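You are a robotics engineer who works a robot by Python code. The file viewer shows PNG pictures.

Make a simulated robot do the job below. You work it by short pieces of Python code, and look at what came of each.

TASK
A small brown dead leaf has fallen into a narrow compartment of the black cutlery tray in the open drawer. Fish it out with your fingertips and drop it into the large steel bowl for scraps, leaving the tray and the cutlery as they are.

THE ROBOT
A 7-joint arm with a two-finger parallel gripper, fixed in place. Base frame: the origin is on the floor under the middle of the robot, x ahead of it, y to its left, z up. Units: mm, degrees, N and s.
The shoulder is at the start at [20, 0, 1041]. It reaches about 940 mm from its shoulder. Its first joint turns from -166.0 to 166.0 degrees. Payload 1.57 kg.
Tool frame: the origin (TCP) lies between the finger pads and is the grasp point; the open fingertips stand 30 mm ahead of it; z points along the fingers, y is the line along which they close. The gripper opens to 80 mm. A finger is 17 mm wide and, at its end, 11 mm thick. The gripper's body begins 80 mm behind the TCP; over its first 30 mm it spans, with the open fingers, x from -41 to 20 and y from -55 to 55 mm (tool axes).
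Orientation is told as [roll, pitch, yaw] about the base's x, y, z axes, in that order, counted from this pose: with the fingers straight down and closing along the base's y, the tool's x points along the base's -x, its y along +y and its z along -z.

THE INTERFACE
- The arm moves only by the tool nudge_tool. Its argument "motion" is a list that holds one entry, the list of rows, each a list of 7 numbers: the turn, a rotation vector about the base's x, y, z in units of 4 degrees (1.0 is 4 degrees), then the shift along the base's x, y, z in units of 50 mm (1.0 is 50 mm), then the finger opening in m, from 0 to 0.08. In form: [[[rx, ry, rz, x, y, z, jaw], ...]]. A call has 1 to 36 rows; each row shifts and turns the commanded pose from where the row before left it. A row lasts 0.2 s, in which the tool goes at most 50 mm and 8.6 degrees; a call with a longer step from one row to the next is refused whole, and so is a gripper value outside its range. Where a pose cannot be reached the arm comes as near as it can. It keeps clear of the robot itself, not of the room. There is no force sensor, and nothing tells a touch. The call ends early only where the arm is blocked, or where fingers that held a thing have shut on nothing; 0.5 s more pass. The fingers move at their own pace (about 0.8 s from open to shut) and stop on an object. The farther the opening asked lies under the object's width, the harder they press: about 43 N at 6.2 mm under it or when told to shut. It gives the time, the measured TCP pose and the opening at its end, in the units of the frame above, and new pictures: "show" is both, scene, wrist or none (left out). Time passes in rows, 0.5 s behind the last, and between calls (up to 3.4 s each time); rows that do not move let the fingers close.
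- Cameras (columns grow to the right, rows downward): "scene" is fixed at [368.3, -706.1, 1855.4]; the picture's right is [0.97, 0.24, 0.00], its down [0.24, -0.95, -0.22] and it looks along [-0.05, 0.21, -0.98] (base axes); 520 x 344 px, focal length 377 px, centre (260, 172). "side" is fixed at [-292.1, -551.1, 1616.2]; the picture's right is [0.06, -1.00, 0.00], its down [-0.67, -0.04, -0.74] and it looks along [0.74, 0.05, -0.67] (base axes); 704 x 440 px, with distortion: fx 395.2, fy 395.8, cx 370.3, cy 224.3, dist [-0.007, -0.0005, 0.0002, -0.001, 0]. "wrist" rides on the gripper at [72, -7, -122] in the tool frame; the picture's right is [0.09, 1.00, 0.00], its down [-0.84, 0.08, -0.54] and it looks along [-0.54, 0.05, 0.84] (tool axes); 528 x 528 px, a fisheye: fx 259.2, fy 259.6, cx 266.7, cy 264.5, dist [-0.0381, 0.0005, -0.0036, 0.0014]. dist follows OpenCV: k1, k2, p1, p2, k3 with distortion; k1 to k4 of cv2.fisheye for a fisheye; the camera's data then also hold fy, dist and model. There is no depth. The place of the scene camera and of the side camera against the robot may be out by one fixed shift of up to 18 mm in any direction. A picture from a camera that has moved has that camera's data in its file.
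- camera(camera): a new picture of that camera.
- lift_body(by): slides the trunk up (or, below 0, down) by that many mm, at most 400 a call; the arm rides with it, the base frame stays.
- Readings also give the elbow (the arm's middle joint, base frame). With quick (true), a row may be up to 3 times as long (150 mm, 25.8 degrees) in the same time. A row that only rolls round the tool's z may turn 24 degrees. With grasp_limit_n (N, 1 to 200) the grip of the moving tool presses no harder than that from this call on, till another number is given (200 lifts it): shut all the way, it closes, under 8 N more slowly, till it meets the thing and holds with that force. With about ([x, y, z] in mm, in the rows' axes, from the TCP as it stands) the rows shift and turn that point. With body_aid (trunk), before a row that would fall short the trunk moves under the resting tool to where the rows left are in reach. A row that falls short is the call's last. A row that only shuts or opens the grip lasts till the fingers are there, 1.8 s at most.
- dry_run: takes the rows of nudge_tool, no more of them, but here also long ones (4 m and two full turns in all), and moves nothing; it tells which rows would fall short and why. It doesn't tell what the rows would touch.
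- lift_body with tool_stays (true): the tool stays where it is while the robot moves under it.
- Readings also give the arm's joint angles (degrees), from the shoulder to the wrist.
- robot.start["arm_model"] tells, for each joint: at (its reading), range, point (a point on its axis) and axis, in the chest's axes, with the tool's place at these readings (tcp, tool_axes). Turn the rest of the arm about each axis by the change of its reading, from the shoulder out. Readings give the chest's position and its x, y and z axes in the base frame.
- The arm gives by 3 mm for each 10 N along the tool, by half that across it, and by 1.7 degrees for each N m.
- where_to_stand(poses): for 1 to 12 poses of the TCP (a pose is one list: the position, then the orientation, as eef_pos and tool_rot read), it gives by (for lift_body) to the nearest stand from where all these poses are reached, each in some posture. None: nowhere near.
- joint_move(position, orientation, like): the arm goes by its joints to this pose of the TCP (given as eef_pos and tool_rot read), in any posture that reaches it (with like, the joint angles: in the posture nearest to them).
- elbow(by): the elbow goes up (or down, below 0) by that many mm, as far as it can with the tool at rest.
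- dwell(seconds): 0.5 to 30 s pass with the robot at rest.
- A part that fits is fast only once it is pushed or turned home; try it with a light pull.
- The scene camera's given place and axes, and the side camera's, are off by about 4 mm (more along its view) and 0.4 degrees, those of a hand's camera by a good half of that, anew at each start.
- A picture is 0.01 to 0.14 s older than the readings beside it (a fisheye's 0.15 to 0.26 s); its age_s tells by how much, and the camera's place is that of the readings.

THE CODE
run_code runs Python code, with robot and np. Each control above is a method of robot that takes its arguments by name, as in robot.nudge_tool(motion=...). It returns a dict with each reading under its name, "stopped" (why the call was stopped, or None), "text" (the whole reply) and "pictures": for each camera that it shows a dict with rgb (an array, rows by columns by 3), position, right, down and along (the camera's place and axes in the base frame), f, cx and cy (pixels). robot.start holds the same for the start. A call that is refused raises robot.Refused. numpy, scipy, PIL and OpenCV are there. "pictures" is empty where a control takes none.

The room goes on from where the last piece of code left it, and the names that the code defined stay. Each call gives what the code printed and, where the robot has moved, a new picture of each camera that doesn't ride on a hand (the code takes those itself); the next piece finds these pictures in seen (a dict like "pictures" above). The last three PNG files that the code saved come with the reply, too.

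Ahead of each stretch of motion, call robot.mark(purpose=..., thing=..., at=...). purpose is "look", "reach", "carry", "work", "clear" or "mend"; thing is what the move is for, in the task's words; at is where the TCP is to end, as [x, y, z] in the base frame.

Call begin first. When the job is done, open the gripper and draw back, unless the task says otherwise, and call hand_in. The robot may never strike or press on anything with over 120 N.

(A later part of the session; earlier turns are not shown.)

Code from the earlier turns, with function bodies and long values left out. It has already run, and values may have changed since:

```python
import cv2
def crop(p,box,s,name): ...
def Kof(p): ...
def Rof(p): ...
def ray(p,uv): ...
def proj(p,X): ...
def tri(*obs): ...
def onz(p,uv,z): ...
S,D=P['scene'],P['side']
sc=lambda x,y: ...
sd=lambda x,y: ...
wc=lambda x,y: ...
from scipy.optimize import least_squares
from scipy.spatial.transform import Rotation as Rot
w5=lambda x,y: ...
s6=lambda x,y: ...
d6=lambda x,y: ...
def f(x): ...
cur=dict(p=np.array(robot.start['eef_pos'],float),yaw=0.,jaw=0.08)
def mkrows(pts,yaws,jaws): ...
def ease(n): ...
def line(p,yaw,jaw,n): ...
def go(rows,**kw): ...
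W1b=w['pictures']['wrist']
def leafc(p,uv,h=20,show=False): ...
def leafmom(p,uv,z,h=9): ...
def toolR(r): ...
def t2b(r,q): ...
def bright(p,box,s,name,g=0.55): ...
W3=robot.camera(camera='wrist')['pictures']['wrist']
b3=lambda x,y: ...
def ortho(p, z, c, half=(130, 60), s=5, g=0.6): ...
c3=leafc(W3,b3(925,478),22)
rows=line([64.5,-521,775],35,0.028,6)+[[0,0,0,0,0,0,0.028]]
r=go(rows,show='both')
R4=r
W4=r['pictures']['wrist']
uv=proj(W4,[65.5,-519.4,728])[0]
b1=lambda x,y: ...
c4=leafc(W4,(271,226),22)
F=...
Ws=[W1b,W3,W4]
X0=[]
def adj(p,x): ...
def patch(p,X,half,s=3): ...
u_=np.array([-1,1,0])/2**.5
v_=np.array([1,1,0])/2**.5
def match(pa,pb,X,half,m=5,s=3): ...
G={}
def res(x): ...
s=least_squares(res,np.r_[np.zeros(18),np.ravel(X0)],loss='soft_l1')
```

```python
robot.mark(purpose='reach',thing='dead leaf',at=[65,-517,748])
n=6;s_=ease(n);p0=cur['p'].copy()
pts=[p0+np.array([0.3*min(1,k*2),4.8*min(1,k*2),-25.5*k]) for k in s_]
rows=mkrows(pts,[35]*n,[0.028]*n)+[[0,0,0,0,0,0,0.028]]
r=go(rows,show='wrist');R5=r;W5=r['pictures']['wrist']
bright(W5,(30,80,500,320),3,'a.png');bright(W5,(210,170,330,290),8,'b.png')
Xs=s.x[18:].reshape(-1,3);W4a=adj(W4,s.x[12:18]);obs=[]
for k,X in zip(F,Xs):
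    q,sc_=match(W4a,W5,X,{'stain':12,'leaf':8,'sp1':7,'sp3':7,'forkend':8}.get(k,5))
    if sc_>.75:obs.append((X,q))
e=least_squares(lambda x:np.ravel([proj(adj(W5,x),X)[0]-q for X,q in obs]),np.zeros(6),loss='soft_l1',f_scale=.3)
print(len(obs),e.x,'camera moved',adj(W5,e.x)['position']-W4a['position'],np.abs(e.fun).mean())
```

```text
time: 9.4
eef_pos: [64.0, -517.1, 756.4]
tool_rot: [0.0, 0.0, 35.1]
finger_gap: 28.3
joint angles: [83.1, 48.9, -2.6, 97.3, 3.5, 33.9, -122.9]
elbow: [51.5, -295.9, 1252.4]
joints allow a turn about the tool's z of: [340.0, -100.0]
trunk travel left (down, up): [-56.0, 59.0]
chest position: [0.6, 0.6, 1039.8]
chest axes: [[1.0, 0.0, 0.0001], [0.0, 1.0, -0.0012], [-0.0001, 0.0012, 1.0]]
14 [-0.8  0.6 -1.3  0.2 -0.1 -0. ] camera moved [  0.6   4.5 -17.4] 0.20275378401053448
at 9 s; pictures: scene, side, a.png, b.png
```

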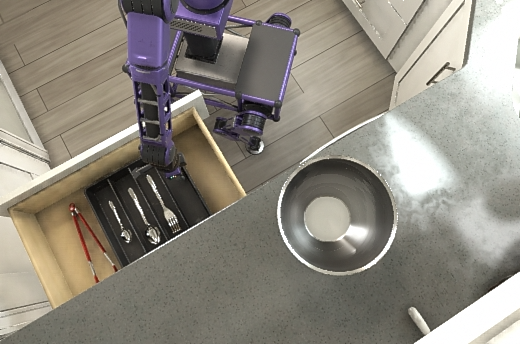

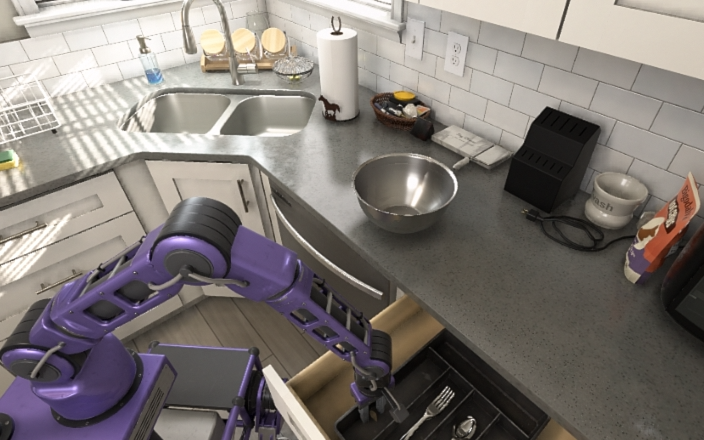

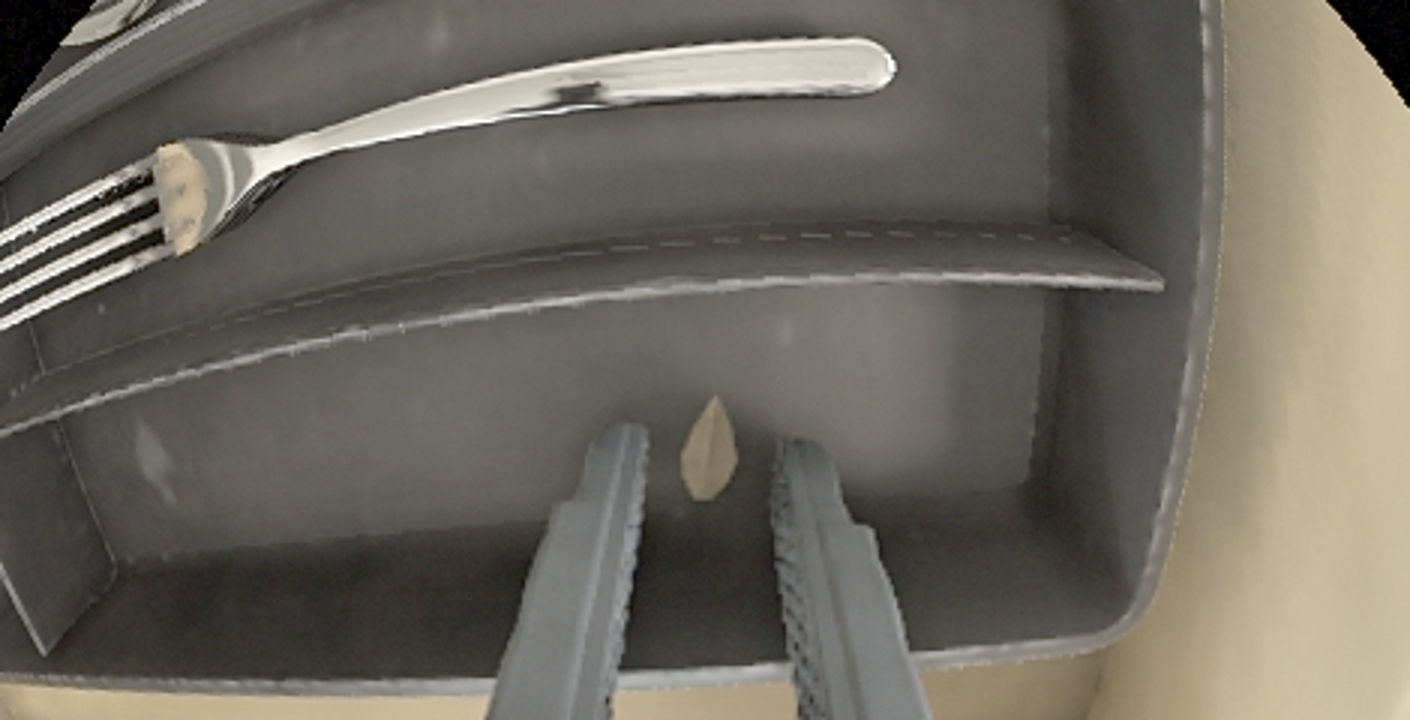

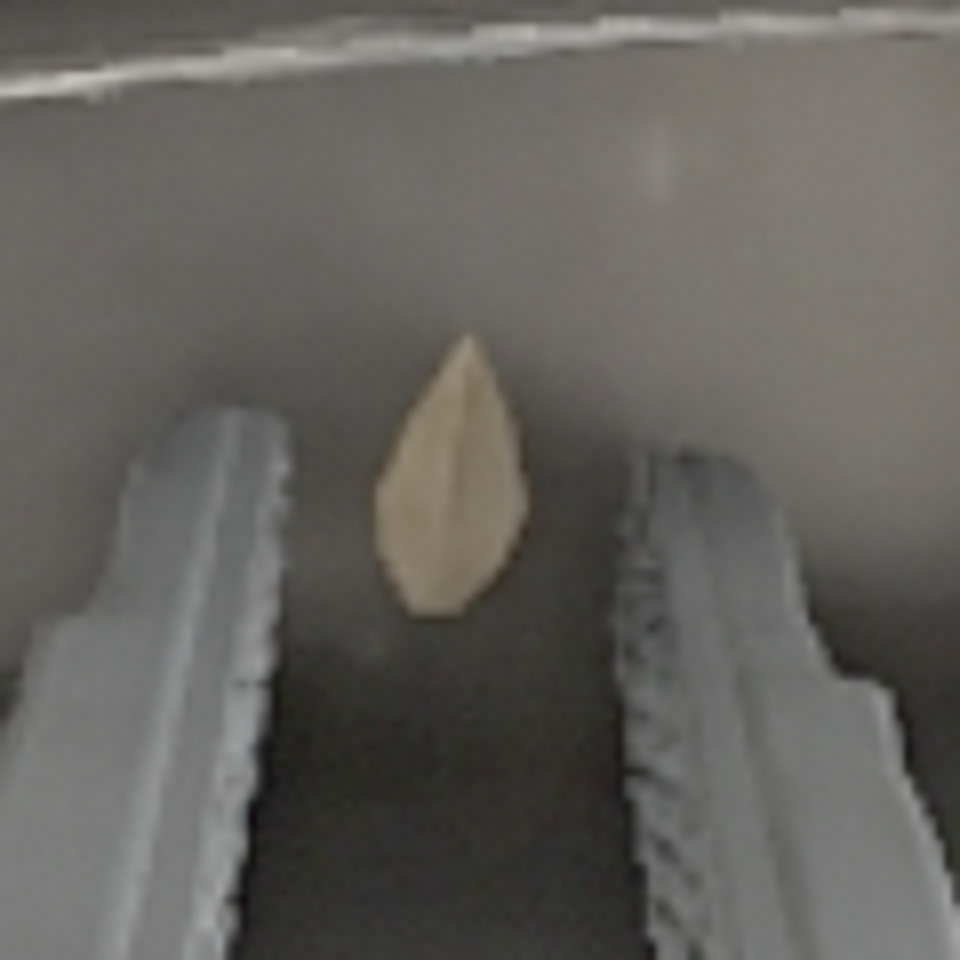

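```python
D5=seen['side']
bright(D5,(325,345,435,440),10,'a.png',0.6)
crop(W5,(0,0,528,528),2,'b.png')
c5=leafc(W5,(266,231),24)
for z in (719,723,727,730):
    print(z,'leaf in tool',(onz(W5,c5,z)-R5['eef_pos'])@toolR(R5),'floor edge',(onz(W5,b3(900,497),z)-R5['eef_pos'])@v_,(onz(W5,b3(500,527),z)-R5['eef_pos'])@v_)
print(cur,R5['stopped'])
```

```text
719 leaf in tool [-3.8 -1.7 37.4] floor edge 18.38586538390093 18.87017251698898
723 leaf in tool [-1.9 -1.8 33.4] floor edge 16.1337030589955 16.605902513756387
727 leaf in tool [-0.  -2.  29.4] floor edge 13.8815407340901 14.341632510523723
730 leaf in tool [ 1.4 -2.1 26.4] floor edge 12.192418990411028 12.6434300080993
{'p': array([  64.8, -516.2,  749.5]), 'yaw': np.float64(35.0), 'jaw': np.float64(0.028)} None
at 9 s; pictures: a.png, b.png
```

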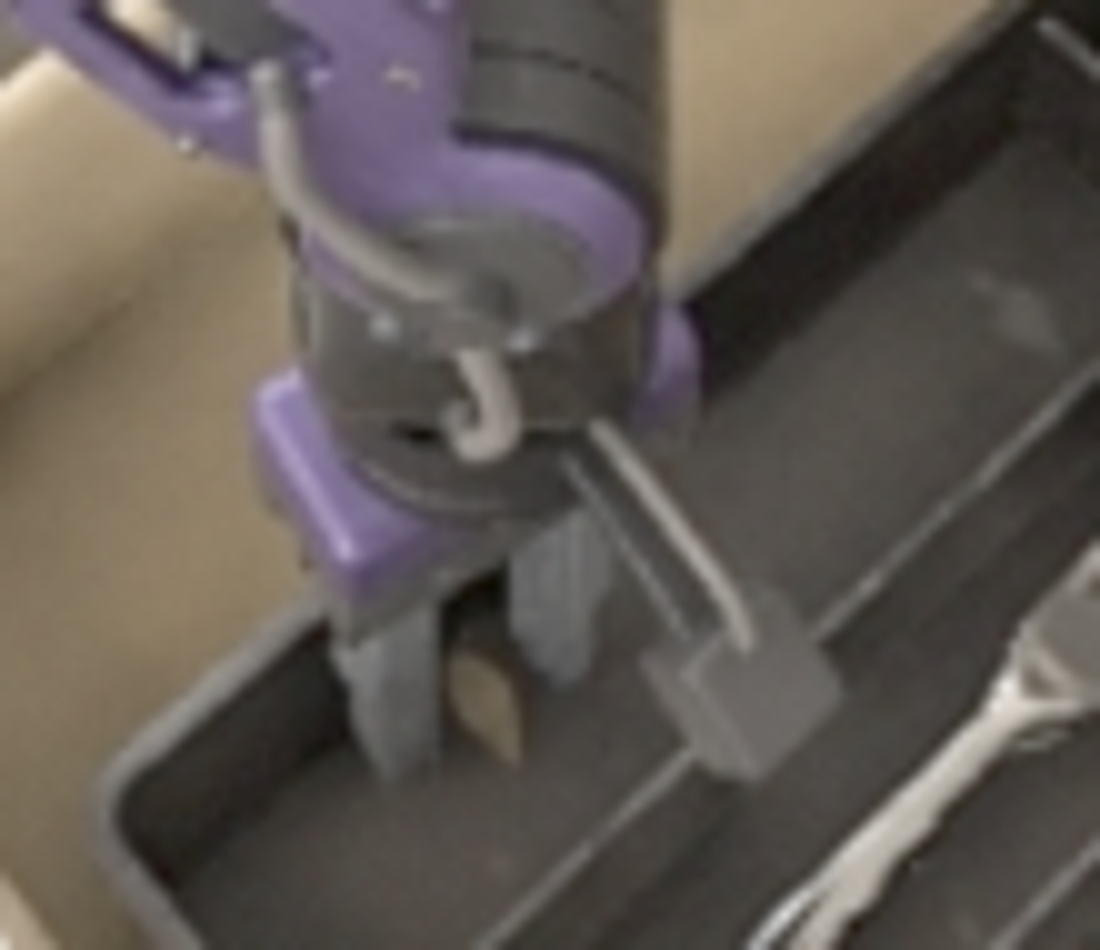

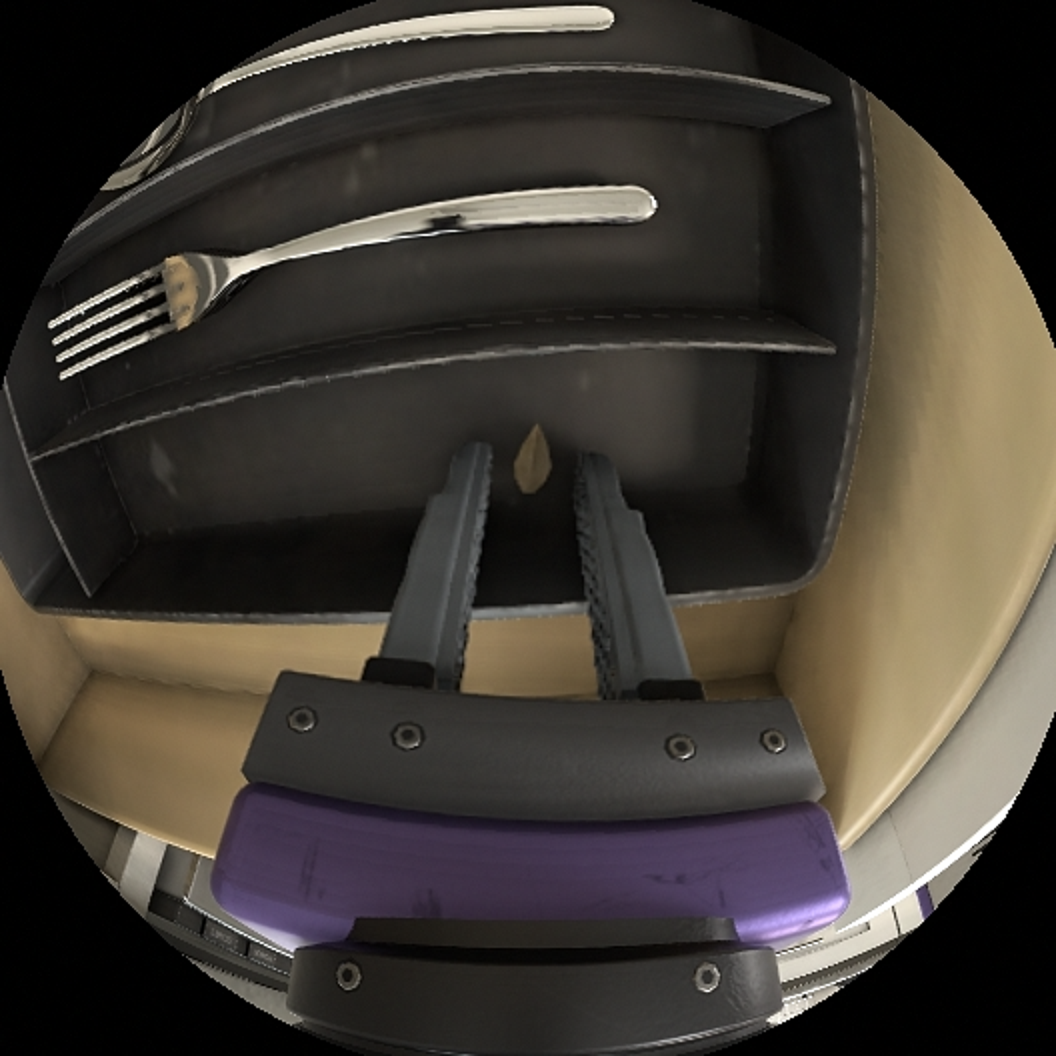

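```python
robot.mark(purpose='reach',thing='dead leaf',at=[64.5,-517,756])
r=go([[0,0,0,0,0,0.07,0.028],[0,0,0,0,0,0.07,0.028]])
if r['eef_pos'][2]<758.5:
    r=go([[0,0,0,0,0,0,0.0],[0,0,0,0,0,0,0.0]],grasp_limit_n=6,show='wrist');R6=r;W6=r['pictures']['wrist']
    bright(W6,(210,170,330,290),8,'a.png')
```

```text
time: 10.1
eef_pos: [63.4, -515.6, 756.5]
tool_rot: [0.0, 0.0, 35.1]
finger_gap: 27.9
joint angles: [83.3, 48.5, -2.6, 98.0, 3.5, 33.6, -123.0]
elbow: [54.6, -290.7, 1248.5]
joints allow a turn about the tool's z of: [340.0, -100.0]
trunk travel left (down, up): [-56.0, 59.0]
chest position: [0.0, -0.1, 1040.2]
chest axes: [[1.0, 0.0, 0.0001], [0.0, 1.0, -0.0002], [-0.0001, 0.0002, 1.0]]
time: 12.1
eef_pos: [63.4, -516.1, 756.7]
tool_rot: [0.0, 0.0, 35.1]
finger_gap: 8.9
joint angles: [83.3, 48.5, -2.6, 97.9, 3.5, 33.6, -123.0]
elbow: [52.8, -293.1, 1252.4]
joints allow a turn about the tool's z of: [340.0, -100.0]
trunk travel left (down, up): [-56.0, 59.0]
chest position: [0.1, -0.2, 1040.5]
chest axes: [[1.0, 0.0, 0.0], [0.0, 1.0, 0.0], [0.0, 0.0, 1.0]]
at 12 s; pictures: scene, side, a.png
```

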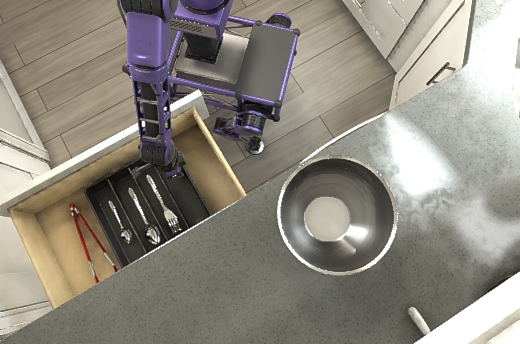

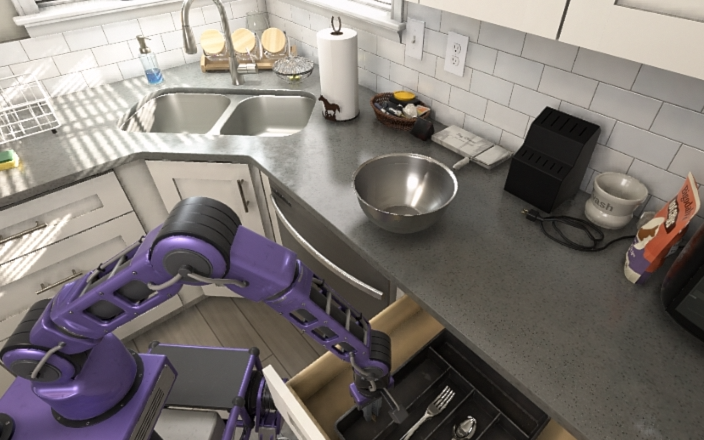

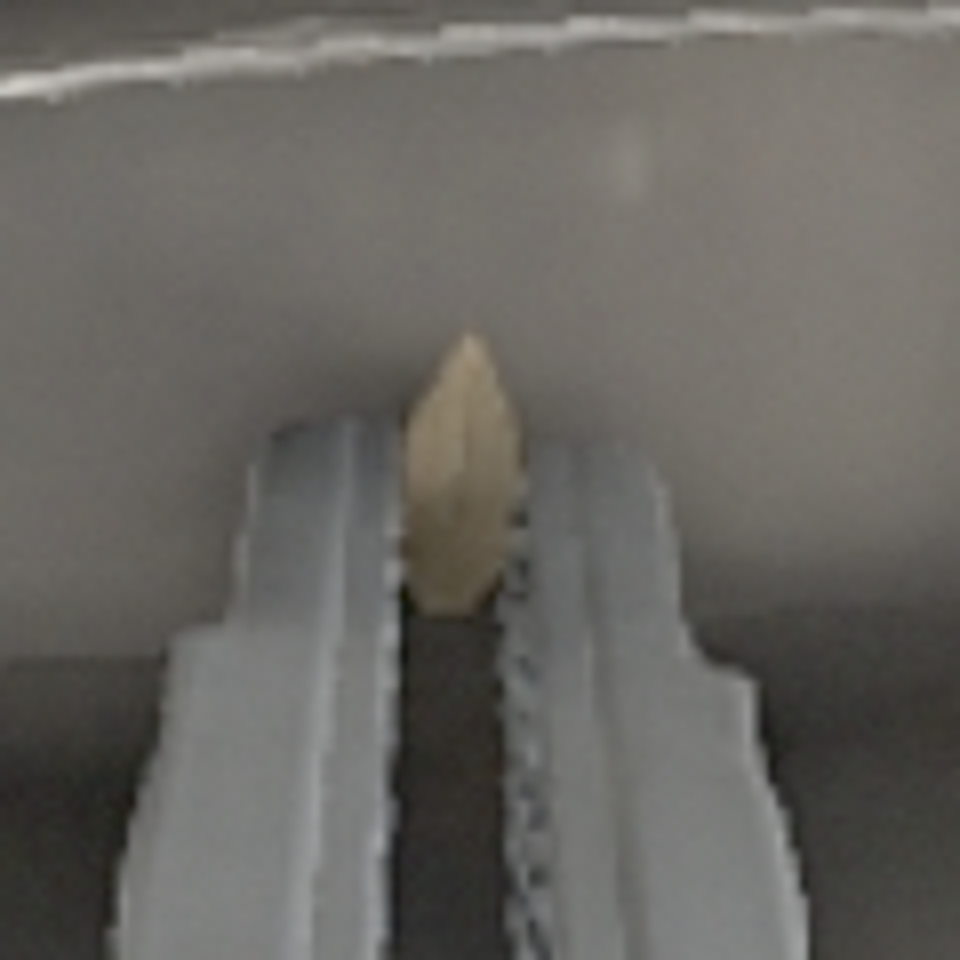

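```python
from scipy.interpolate import PchipInterpolator,CubicSpline
def spline(wp,n):
    wp=np.array(wp,float);d=np.r_[0,np.cumsum(np.linalg.norm(np.diff(wp,axis=0),axis=1))]
    return CubicSpline(d/d[-1],wp,bc_type='natural')(ease(n))
rh=np.array([487,-569,0.]);rh/=np.linalg.norm(rh)
ax=np.cross([0,0,-1],rh)
n=28;p0=cur['p'].copy()
pts=spline([p0,p0+[-1,-1,40],p0+[0,-1,85],[88,-519,955],[185,-528,1080],[330,-541,1128],[445,-550,1098],[495,-554,1008]],n)
k=np.clip((ease(n)-0.15)/0.75,0,1);til=22*k*k*(3-2*k)
dp=np.diff(np.vstack([p0,pts]),axis=0)/50;dt=np.diff(np.r_[0,til])/4
carry=[[*map(float,ax*t),*map(float,d),0.0] for t,d in zip(dt,dp)]
for p,t in zip(pts,til):
    tip=p+30*Rot.from_rotvec(ax*np.radians(t)).apply([0,0,-1]);print(tip,round(t,1),round(np.hypot(tip[0]-507,tip[1]+569)))
print(np.linalg.norm(dp,axis=1).max())
print(robot.dry_run(motion=[carry])['text'])
```

```text
[  64.7 -516.3  729.2] 0.0 445
[  64.5 -516.5  737.2] 0.0 446
[  64.1 -516.9  750. ] 0.0 446
[  63.8 -517.2  767.2] 0.0 446
[  63.9 -517.3  788.4] 0.0 446
[  64.9 -517.2  813.2] 0.0 445
[  67.5 -517.3  841.3] 0.0 443
[  72.5 -517.7  871.8] 0.3 438
[  81.  -518.7  904.2] 0.9 429
[  94.  -520.3  937.4] 2.1 416
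[ 112.2 -522.5  970.4] 3.6 398
[ 135.4 -525.4 1001.9] 5.5 374
[ 163.2 -528.7 1030.6] 7.6 346
[ 195.  -532.5 1055. ] 9.9 314
[ 229.8 -536.6 1074.3] 12.3 279
[ 267.  -540.8 1088.2] 14.5 242
[ 305.6 -545.  1096.6] 16.6 203
[ 344.6 -548.9 1099.7] 18.4 164
[ 382.4 -552.4 1097.7] 19.9 126
[ 416.  -555.4 1090. ] 21.0 92
[ 443.3 -557.7 1076.9] 21.6 65
[ 463.1 -559.4 1059.2] 22.0 45
[ 476.9 -560.5 1039.3] 22.0 31
[ 486.5 -561.2 1020.1] 22.0 22
[ 493.5 -561.8 1003.6] 22.0 15
[ 498.3 -562.2  990.9] 22.0 11
[ 501.3 -562.5  982.9] 22.0 9
[ 502.3 -562.5  980.2] 22.0 8
0.7889883426736547
every row is in reach
at 12 s; pictures: scene, side
```

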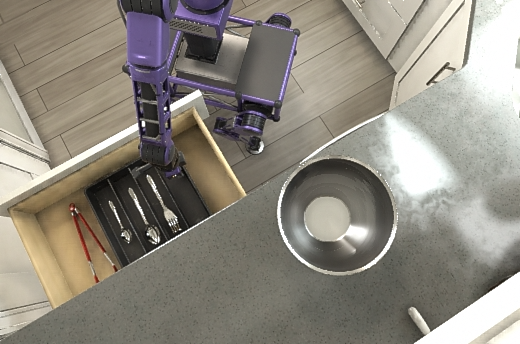

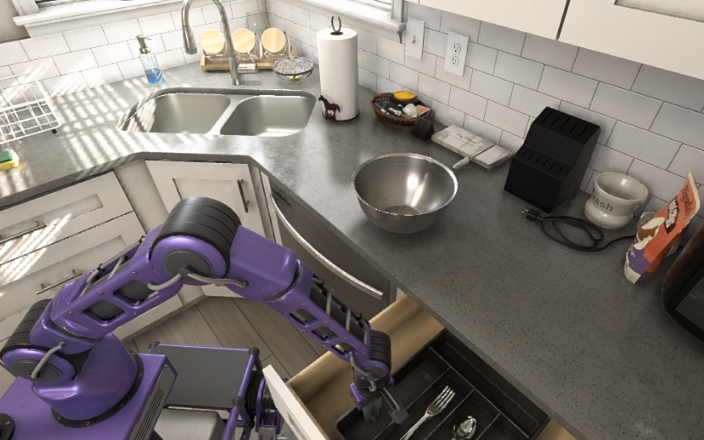

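```python
robot.mark(purpose='carry',thing='dead leaf',at=[495,-554,1008])
r=go(carry,show='wrist');R7=r;W7=r['pictures']['wrist'];print(r['stopped'])
crop(W7,(0,0,528,528),2,'a.png')
```

```text
time: 18.2
eef_pos: [494.1, -552.4, 1007.8]
tool_rot: [-21.7, -2.0, 35.3]
finger_gap: 8.9
joint angles: [49.9, 48.9, 1.3, 52.5, -1.3, 56.8, -83.7]
elbow: [207.8, -224.1, 1254.5]
joints allow a turn about the tool's z of: [280.0, -100.0]
trunk travel left (down, up): [-56.0, 59.0]
chest position: [0.1, -0.2, 1040.5]
chest axes: [[1.0, 0.0, 0.0], [0.0, 1.0, 0.0], [0.0, 0.0, 1.0]]
None
at 18 s; pictures: scene, side, a.png
```

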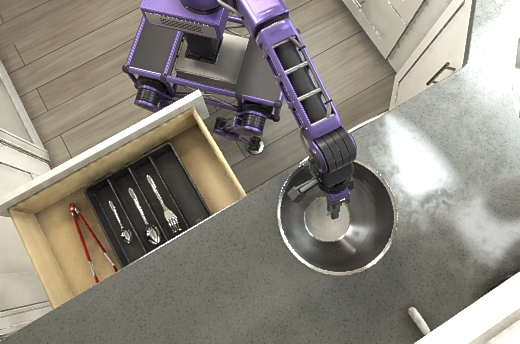

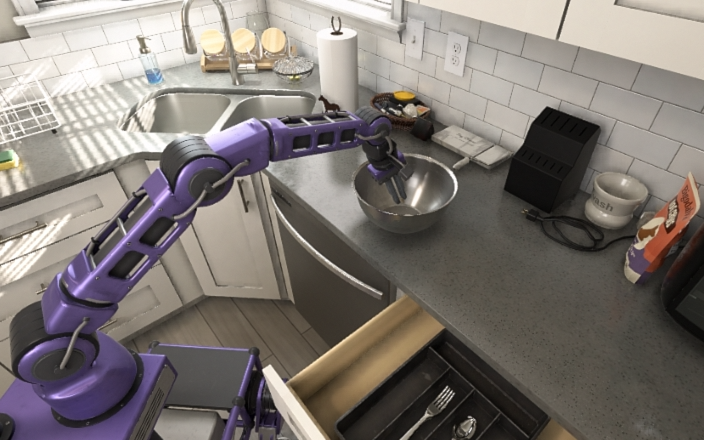

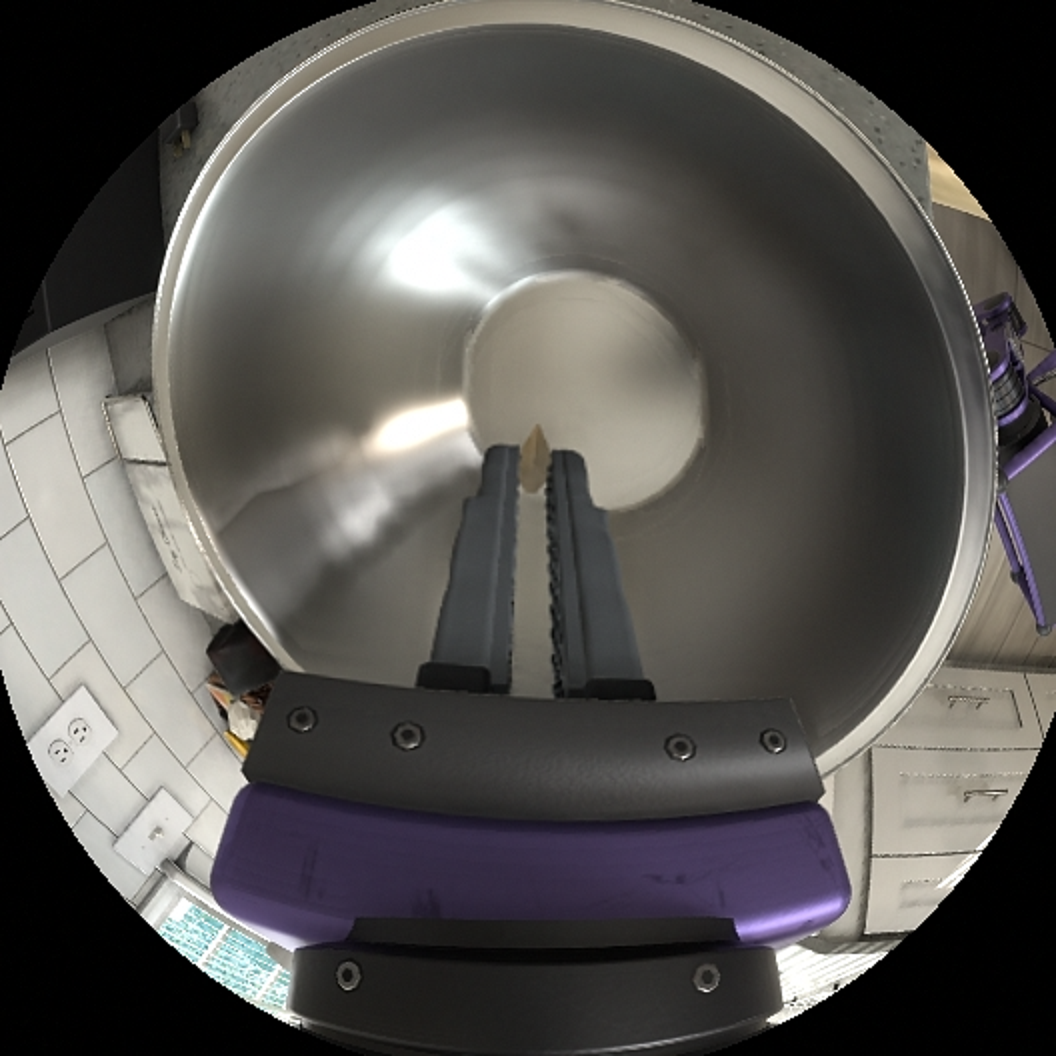

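```python
robot.mark(purpose='clear',thing='dead leaf',at=[495,-554,1008])
r=go([[0,0,0,0,0,0,0.05]],show='wrist');W8=r['pictures']['wrist']
crop(W8,(150,100,400,350),4,'a.png')
```

```text
time: 19.1
eef_pos: [494.2, -552.4, 1007.8]
tool_rot: [-21.7, -2.0, 35.3]
finger_gap: 50.2
joint angles: [49.9, 48.9, 1.3, 52.5, -1.3, 56.8, -83.7]
elbow: [207.8, -224.1, 1254.5]
joints allow a turn about the tool's z of: [280.0, -100.0]
trunk travel left (down, up): [-56.0, 59.0]
chest position: [0.1, -0.2, 1040.5]
chest axes: [[1.0, 0.0, 0.0], [0.0, 1.0, 0.0], [0.0, 0.0, 1.0]]
at 19 s; pictures: scene, side, a.png
```

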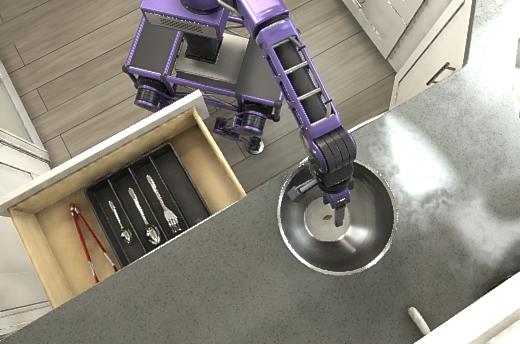

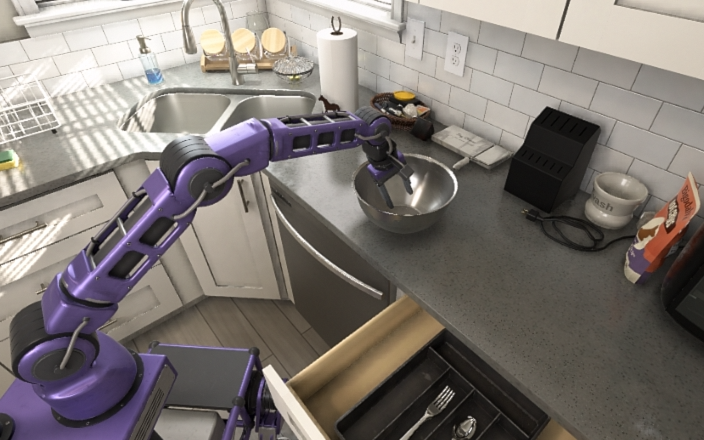

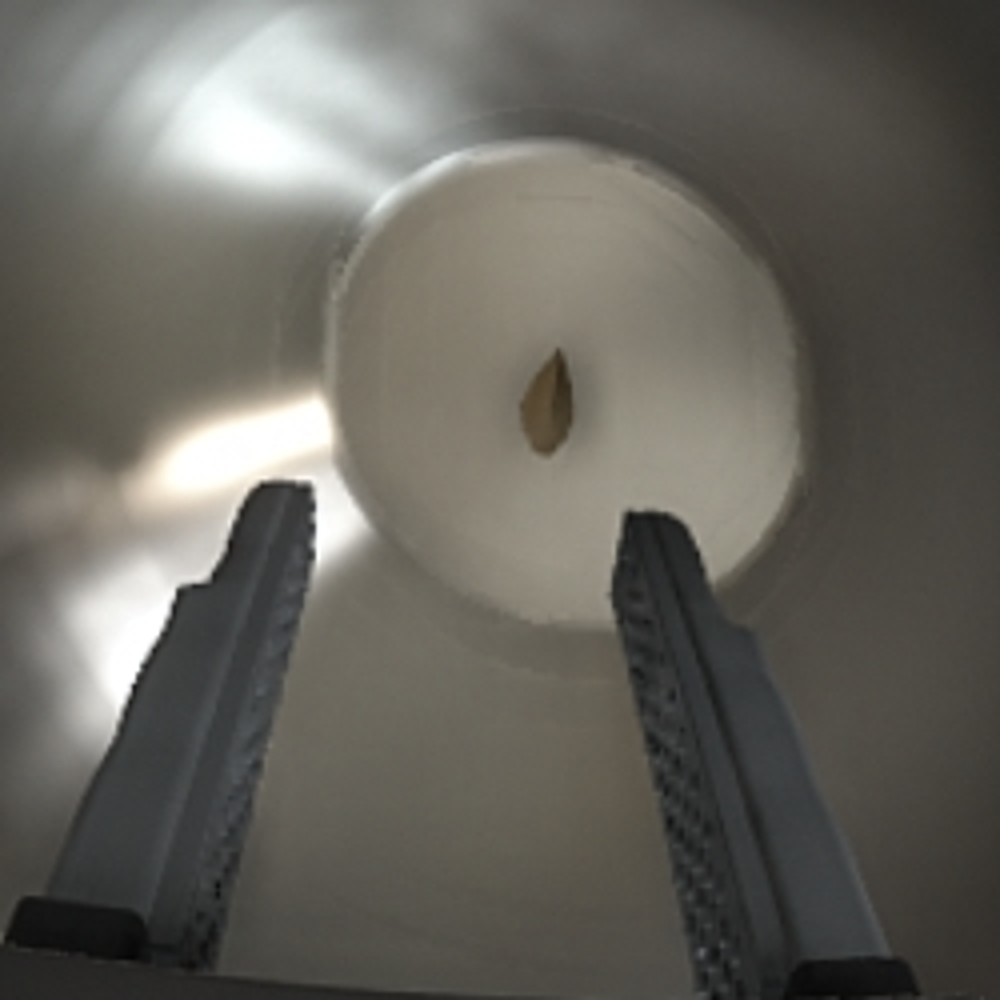

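```python
p0=cur['p'].copy();end=p0-rh*130+[0,0,205]
robot.mark(purpose='clear',thing='steel bowl',at=[float(x) for x in end.round()])
n=11;pts=spline([p0,p0-rh*42+[0,0,105],end],n)
rows=mkrows(pts,[cur['yaw']]*n,[0.05,0.05,0.05,0.06,0.07]+[0.08]*(n-5))
r=go(rows,show='both')
Sf=r['pictures']['scene']
crop(np.hstack([S['rgb'][90:310,0:260],Sf['rgb'][90:310,0:260]]),(0,0,520,220),3,'a.png')
crop(Sf,(260,140,420,300),5,'b.png');crop(r['pictures']['wrist'],(0,0,528,528),1.5,'c.png')
```

```text
time: 21.7
eef_pos: [407.7, -457.9, 1212.4]
tool_rot: [-21.8, -2.0, 35.3]
finger_gap: 79.8
joint angles: [50.7, 22.0, 1.6, 64.1, -0.8, 71.9, -84.1]
elbow: [128.2, -132.0, 1359.4]
joints allow a turn about the tool's z of: [270.0, -90.0]
trunk travel left (down, up): [-56.0, 59.0]
chest position: [0.1, -0.2, 1040.4]
chest axes: [[1.0, 0.0, 0.0], [0.0, 1.0, 0.0], [0.0, 0.0, 1.0]]
at 22 s; pictures: scene, side, a.png, b.png, c.png
```

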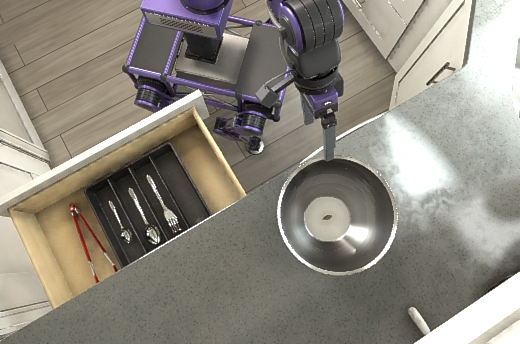

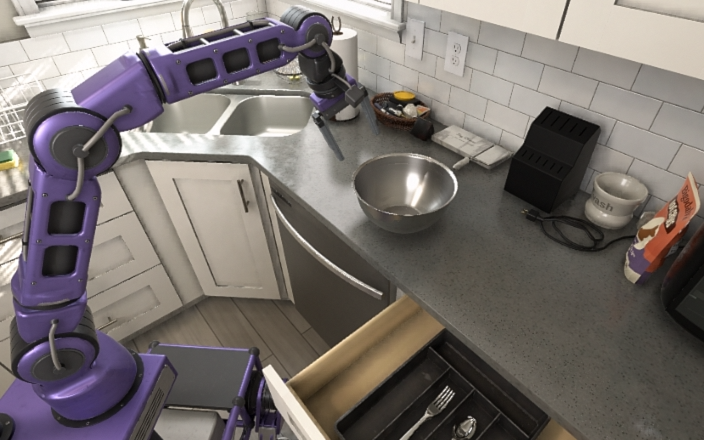

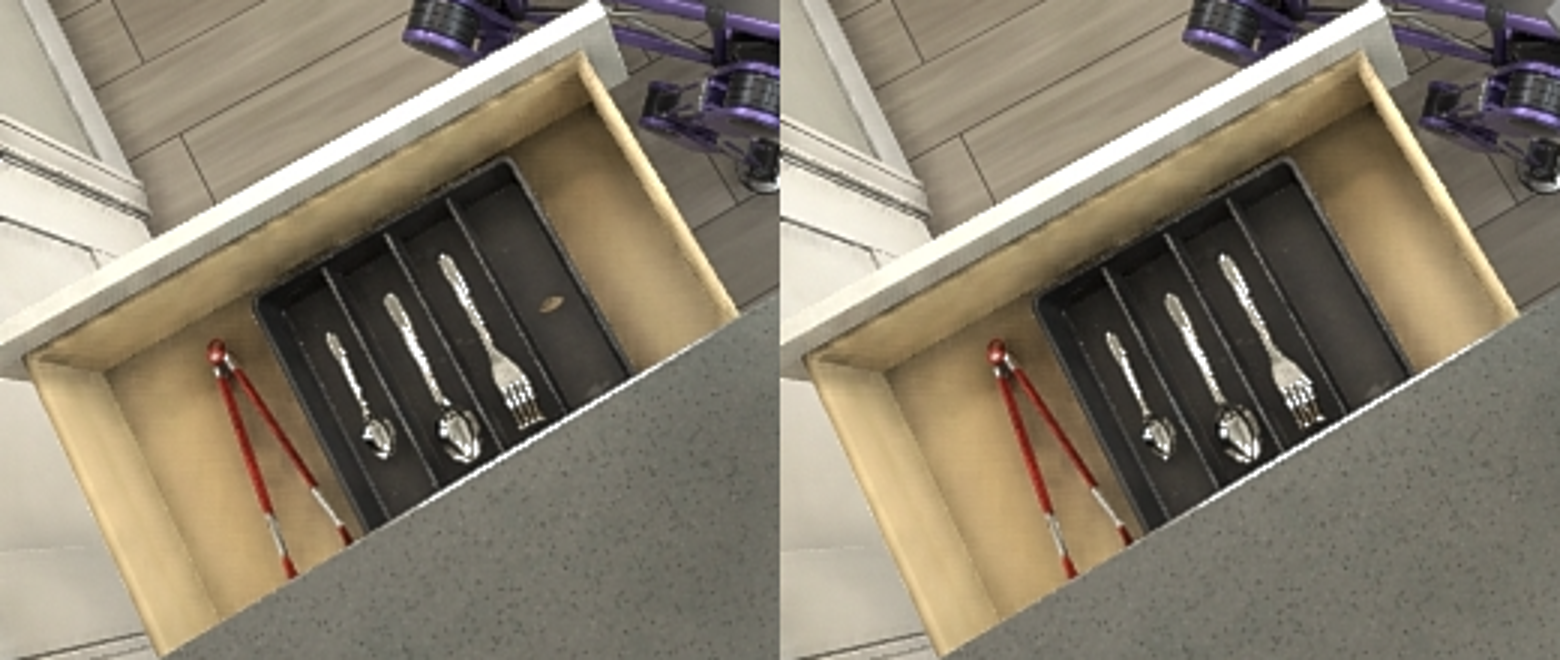

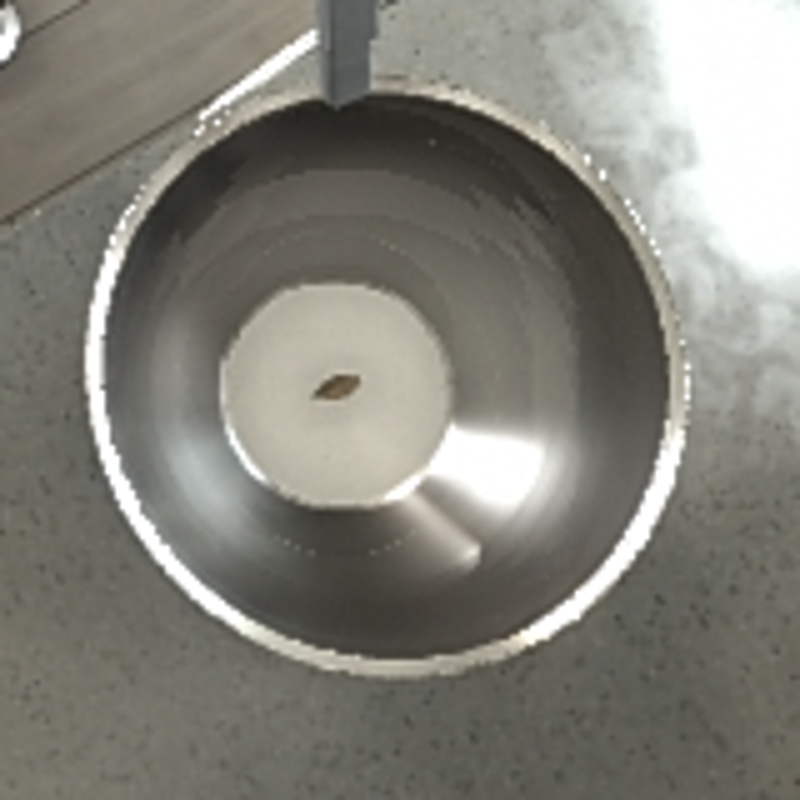

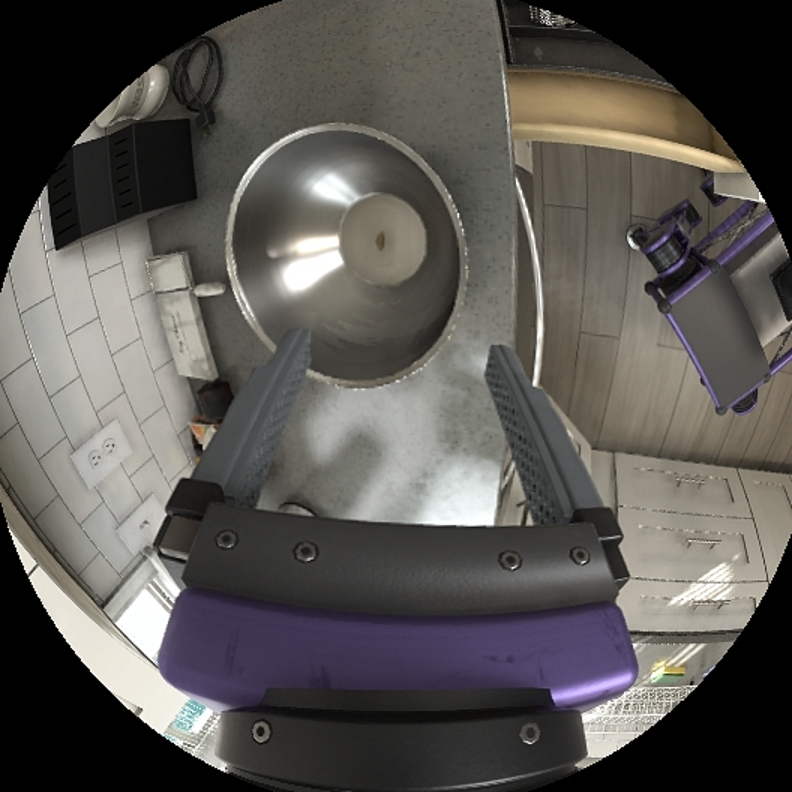

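Request:
hand_in()

```text
Handed in.
```

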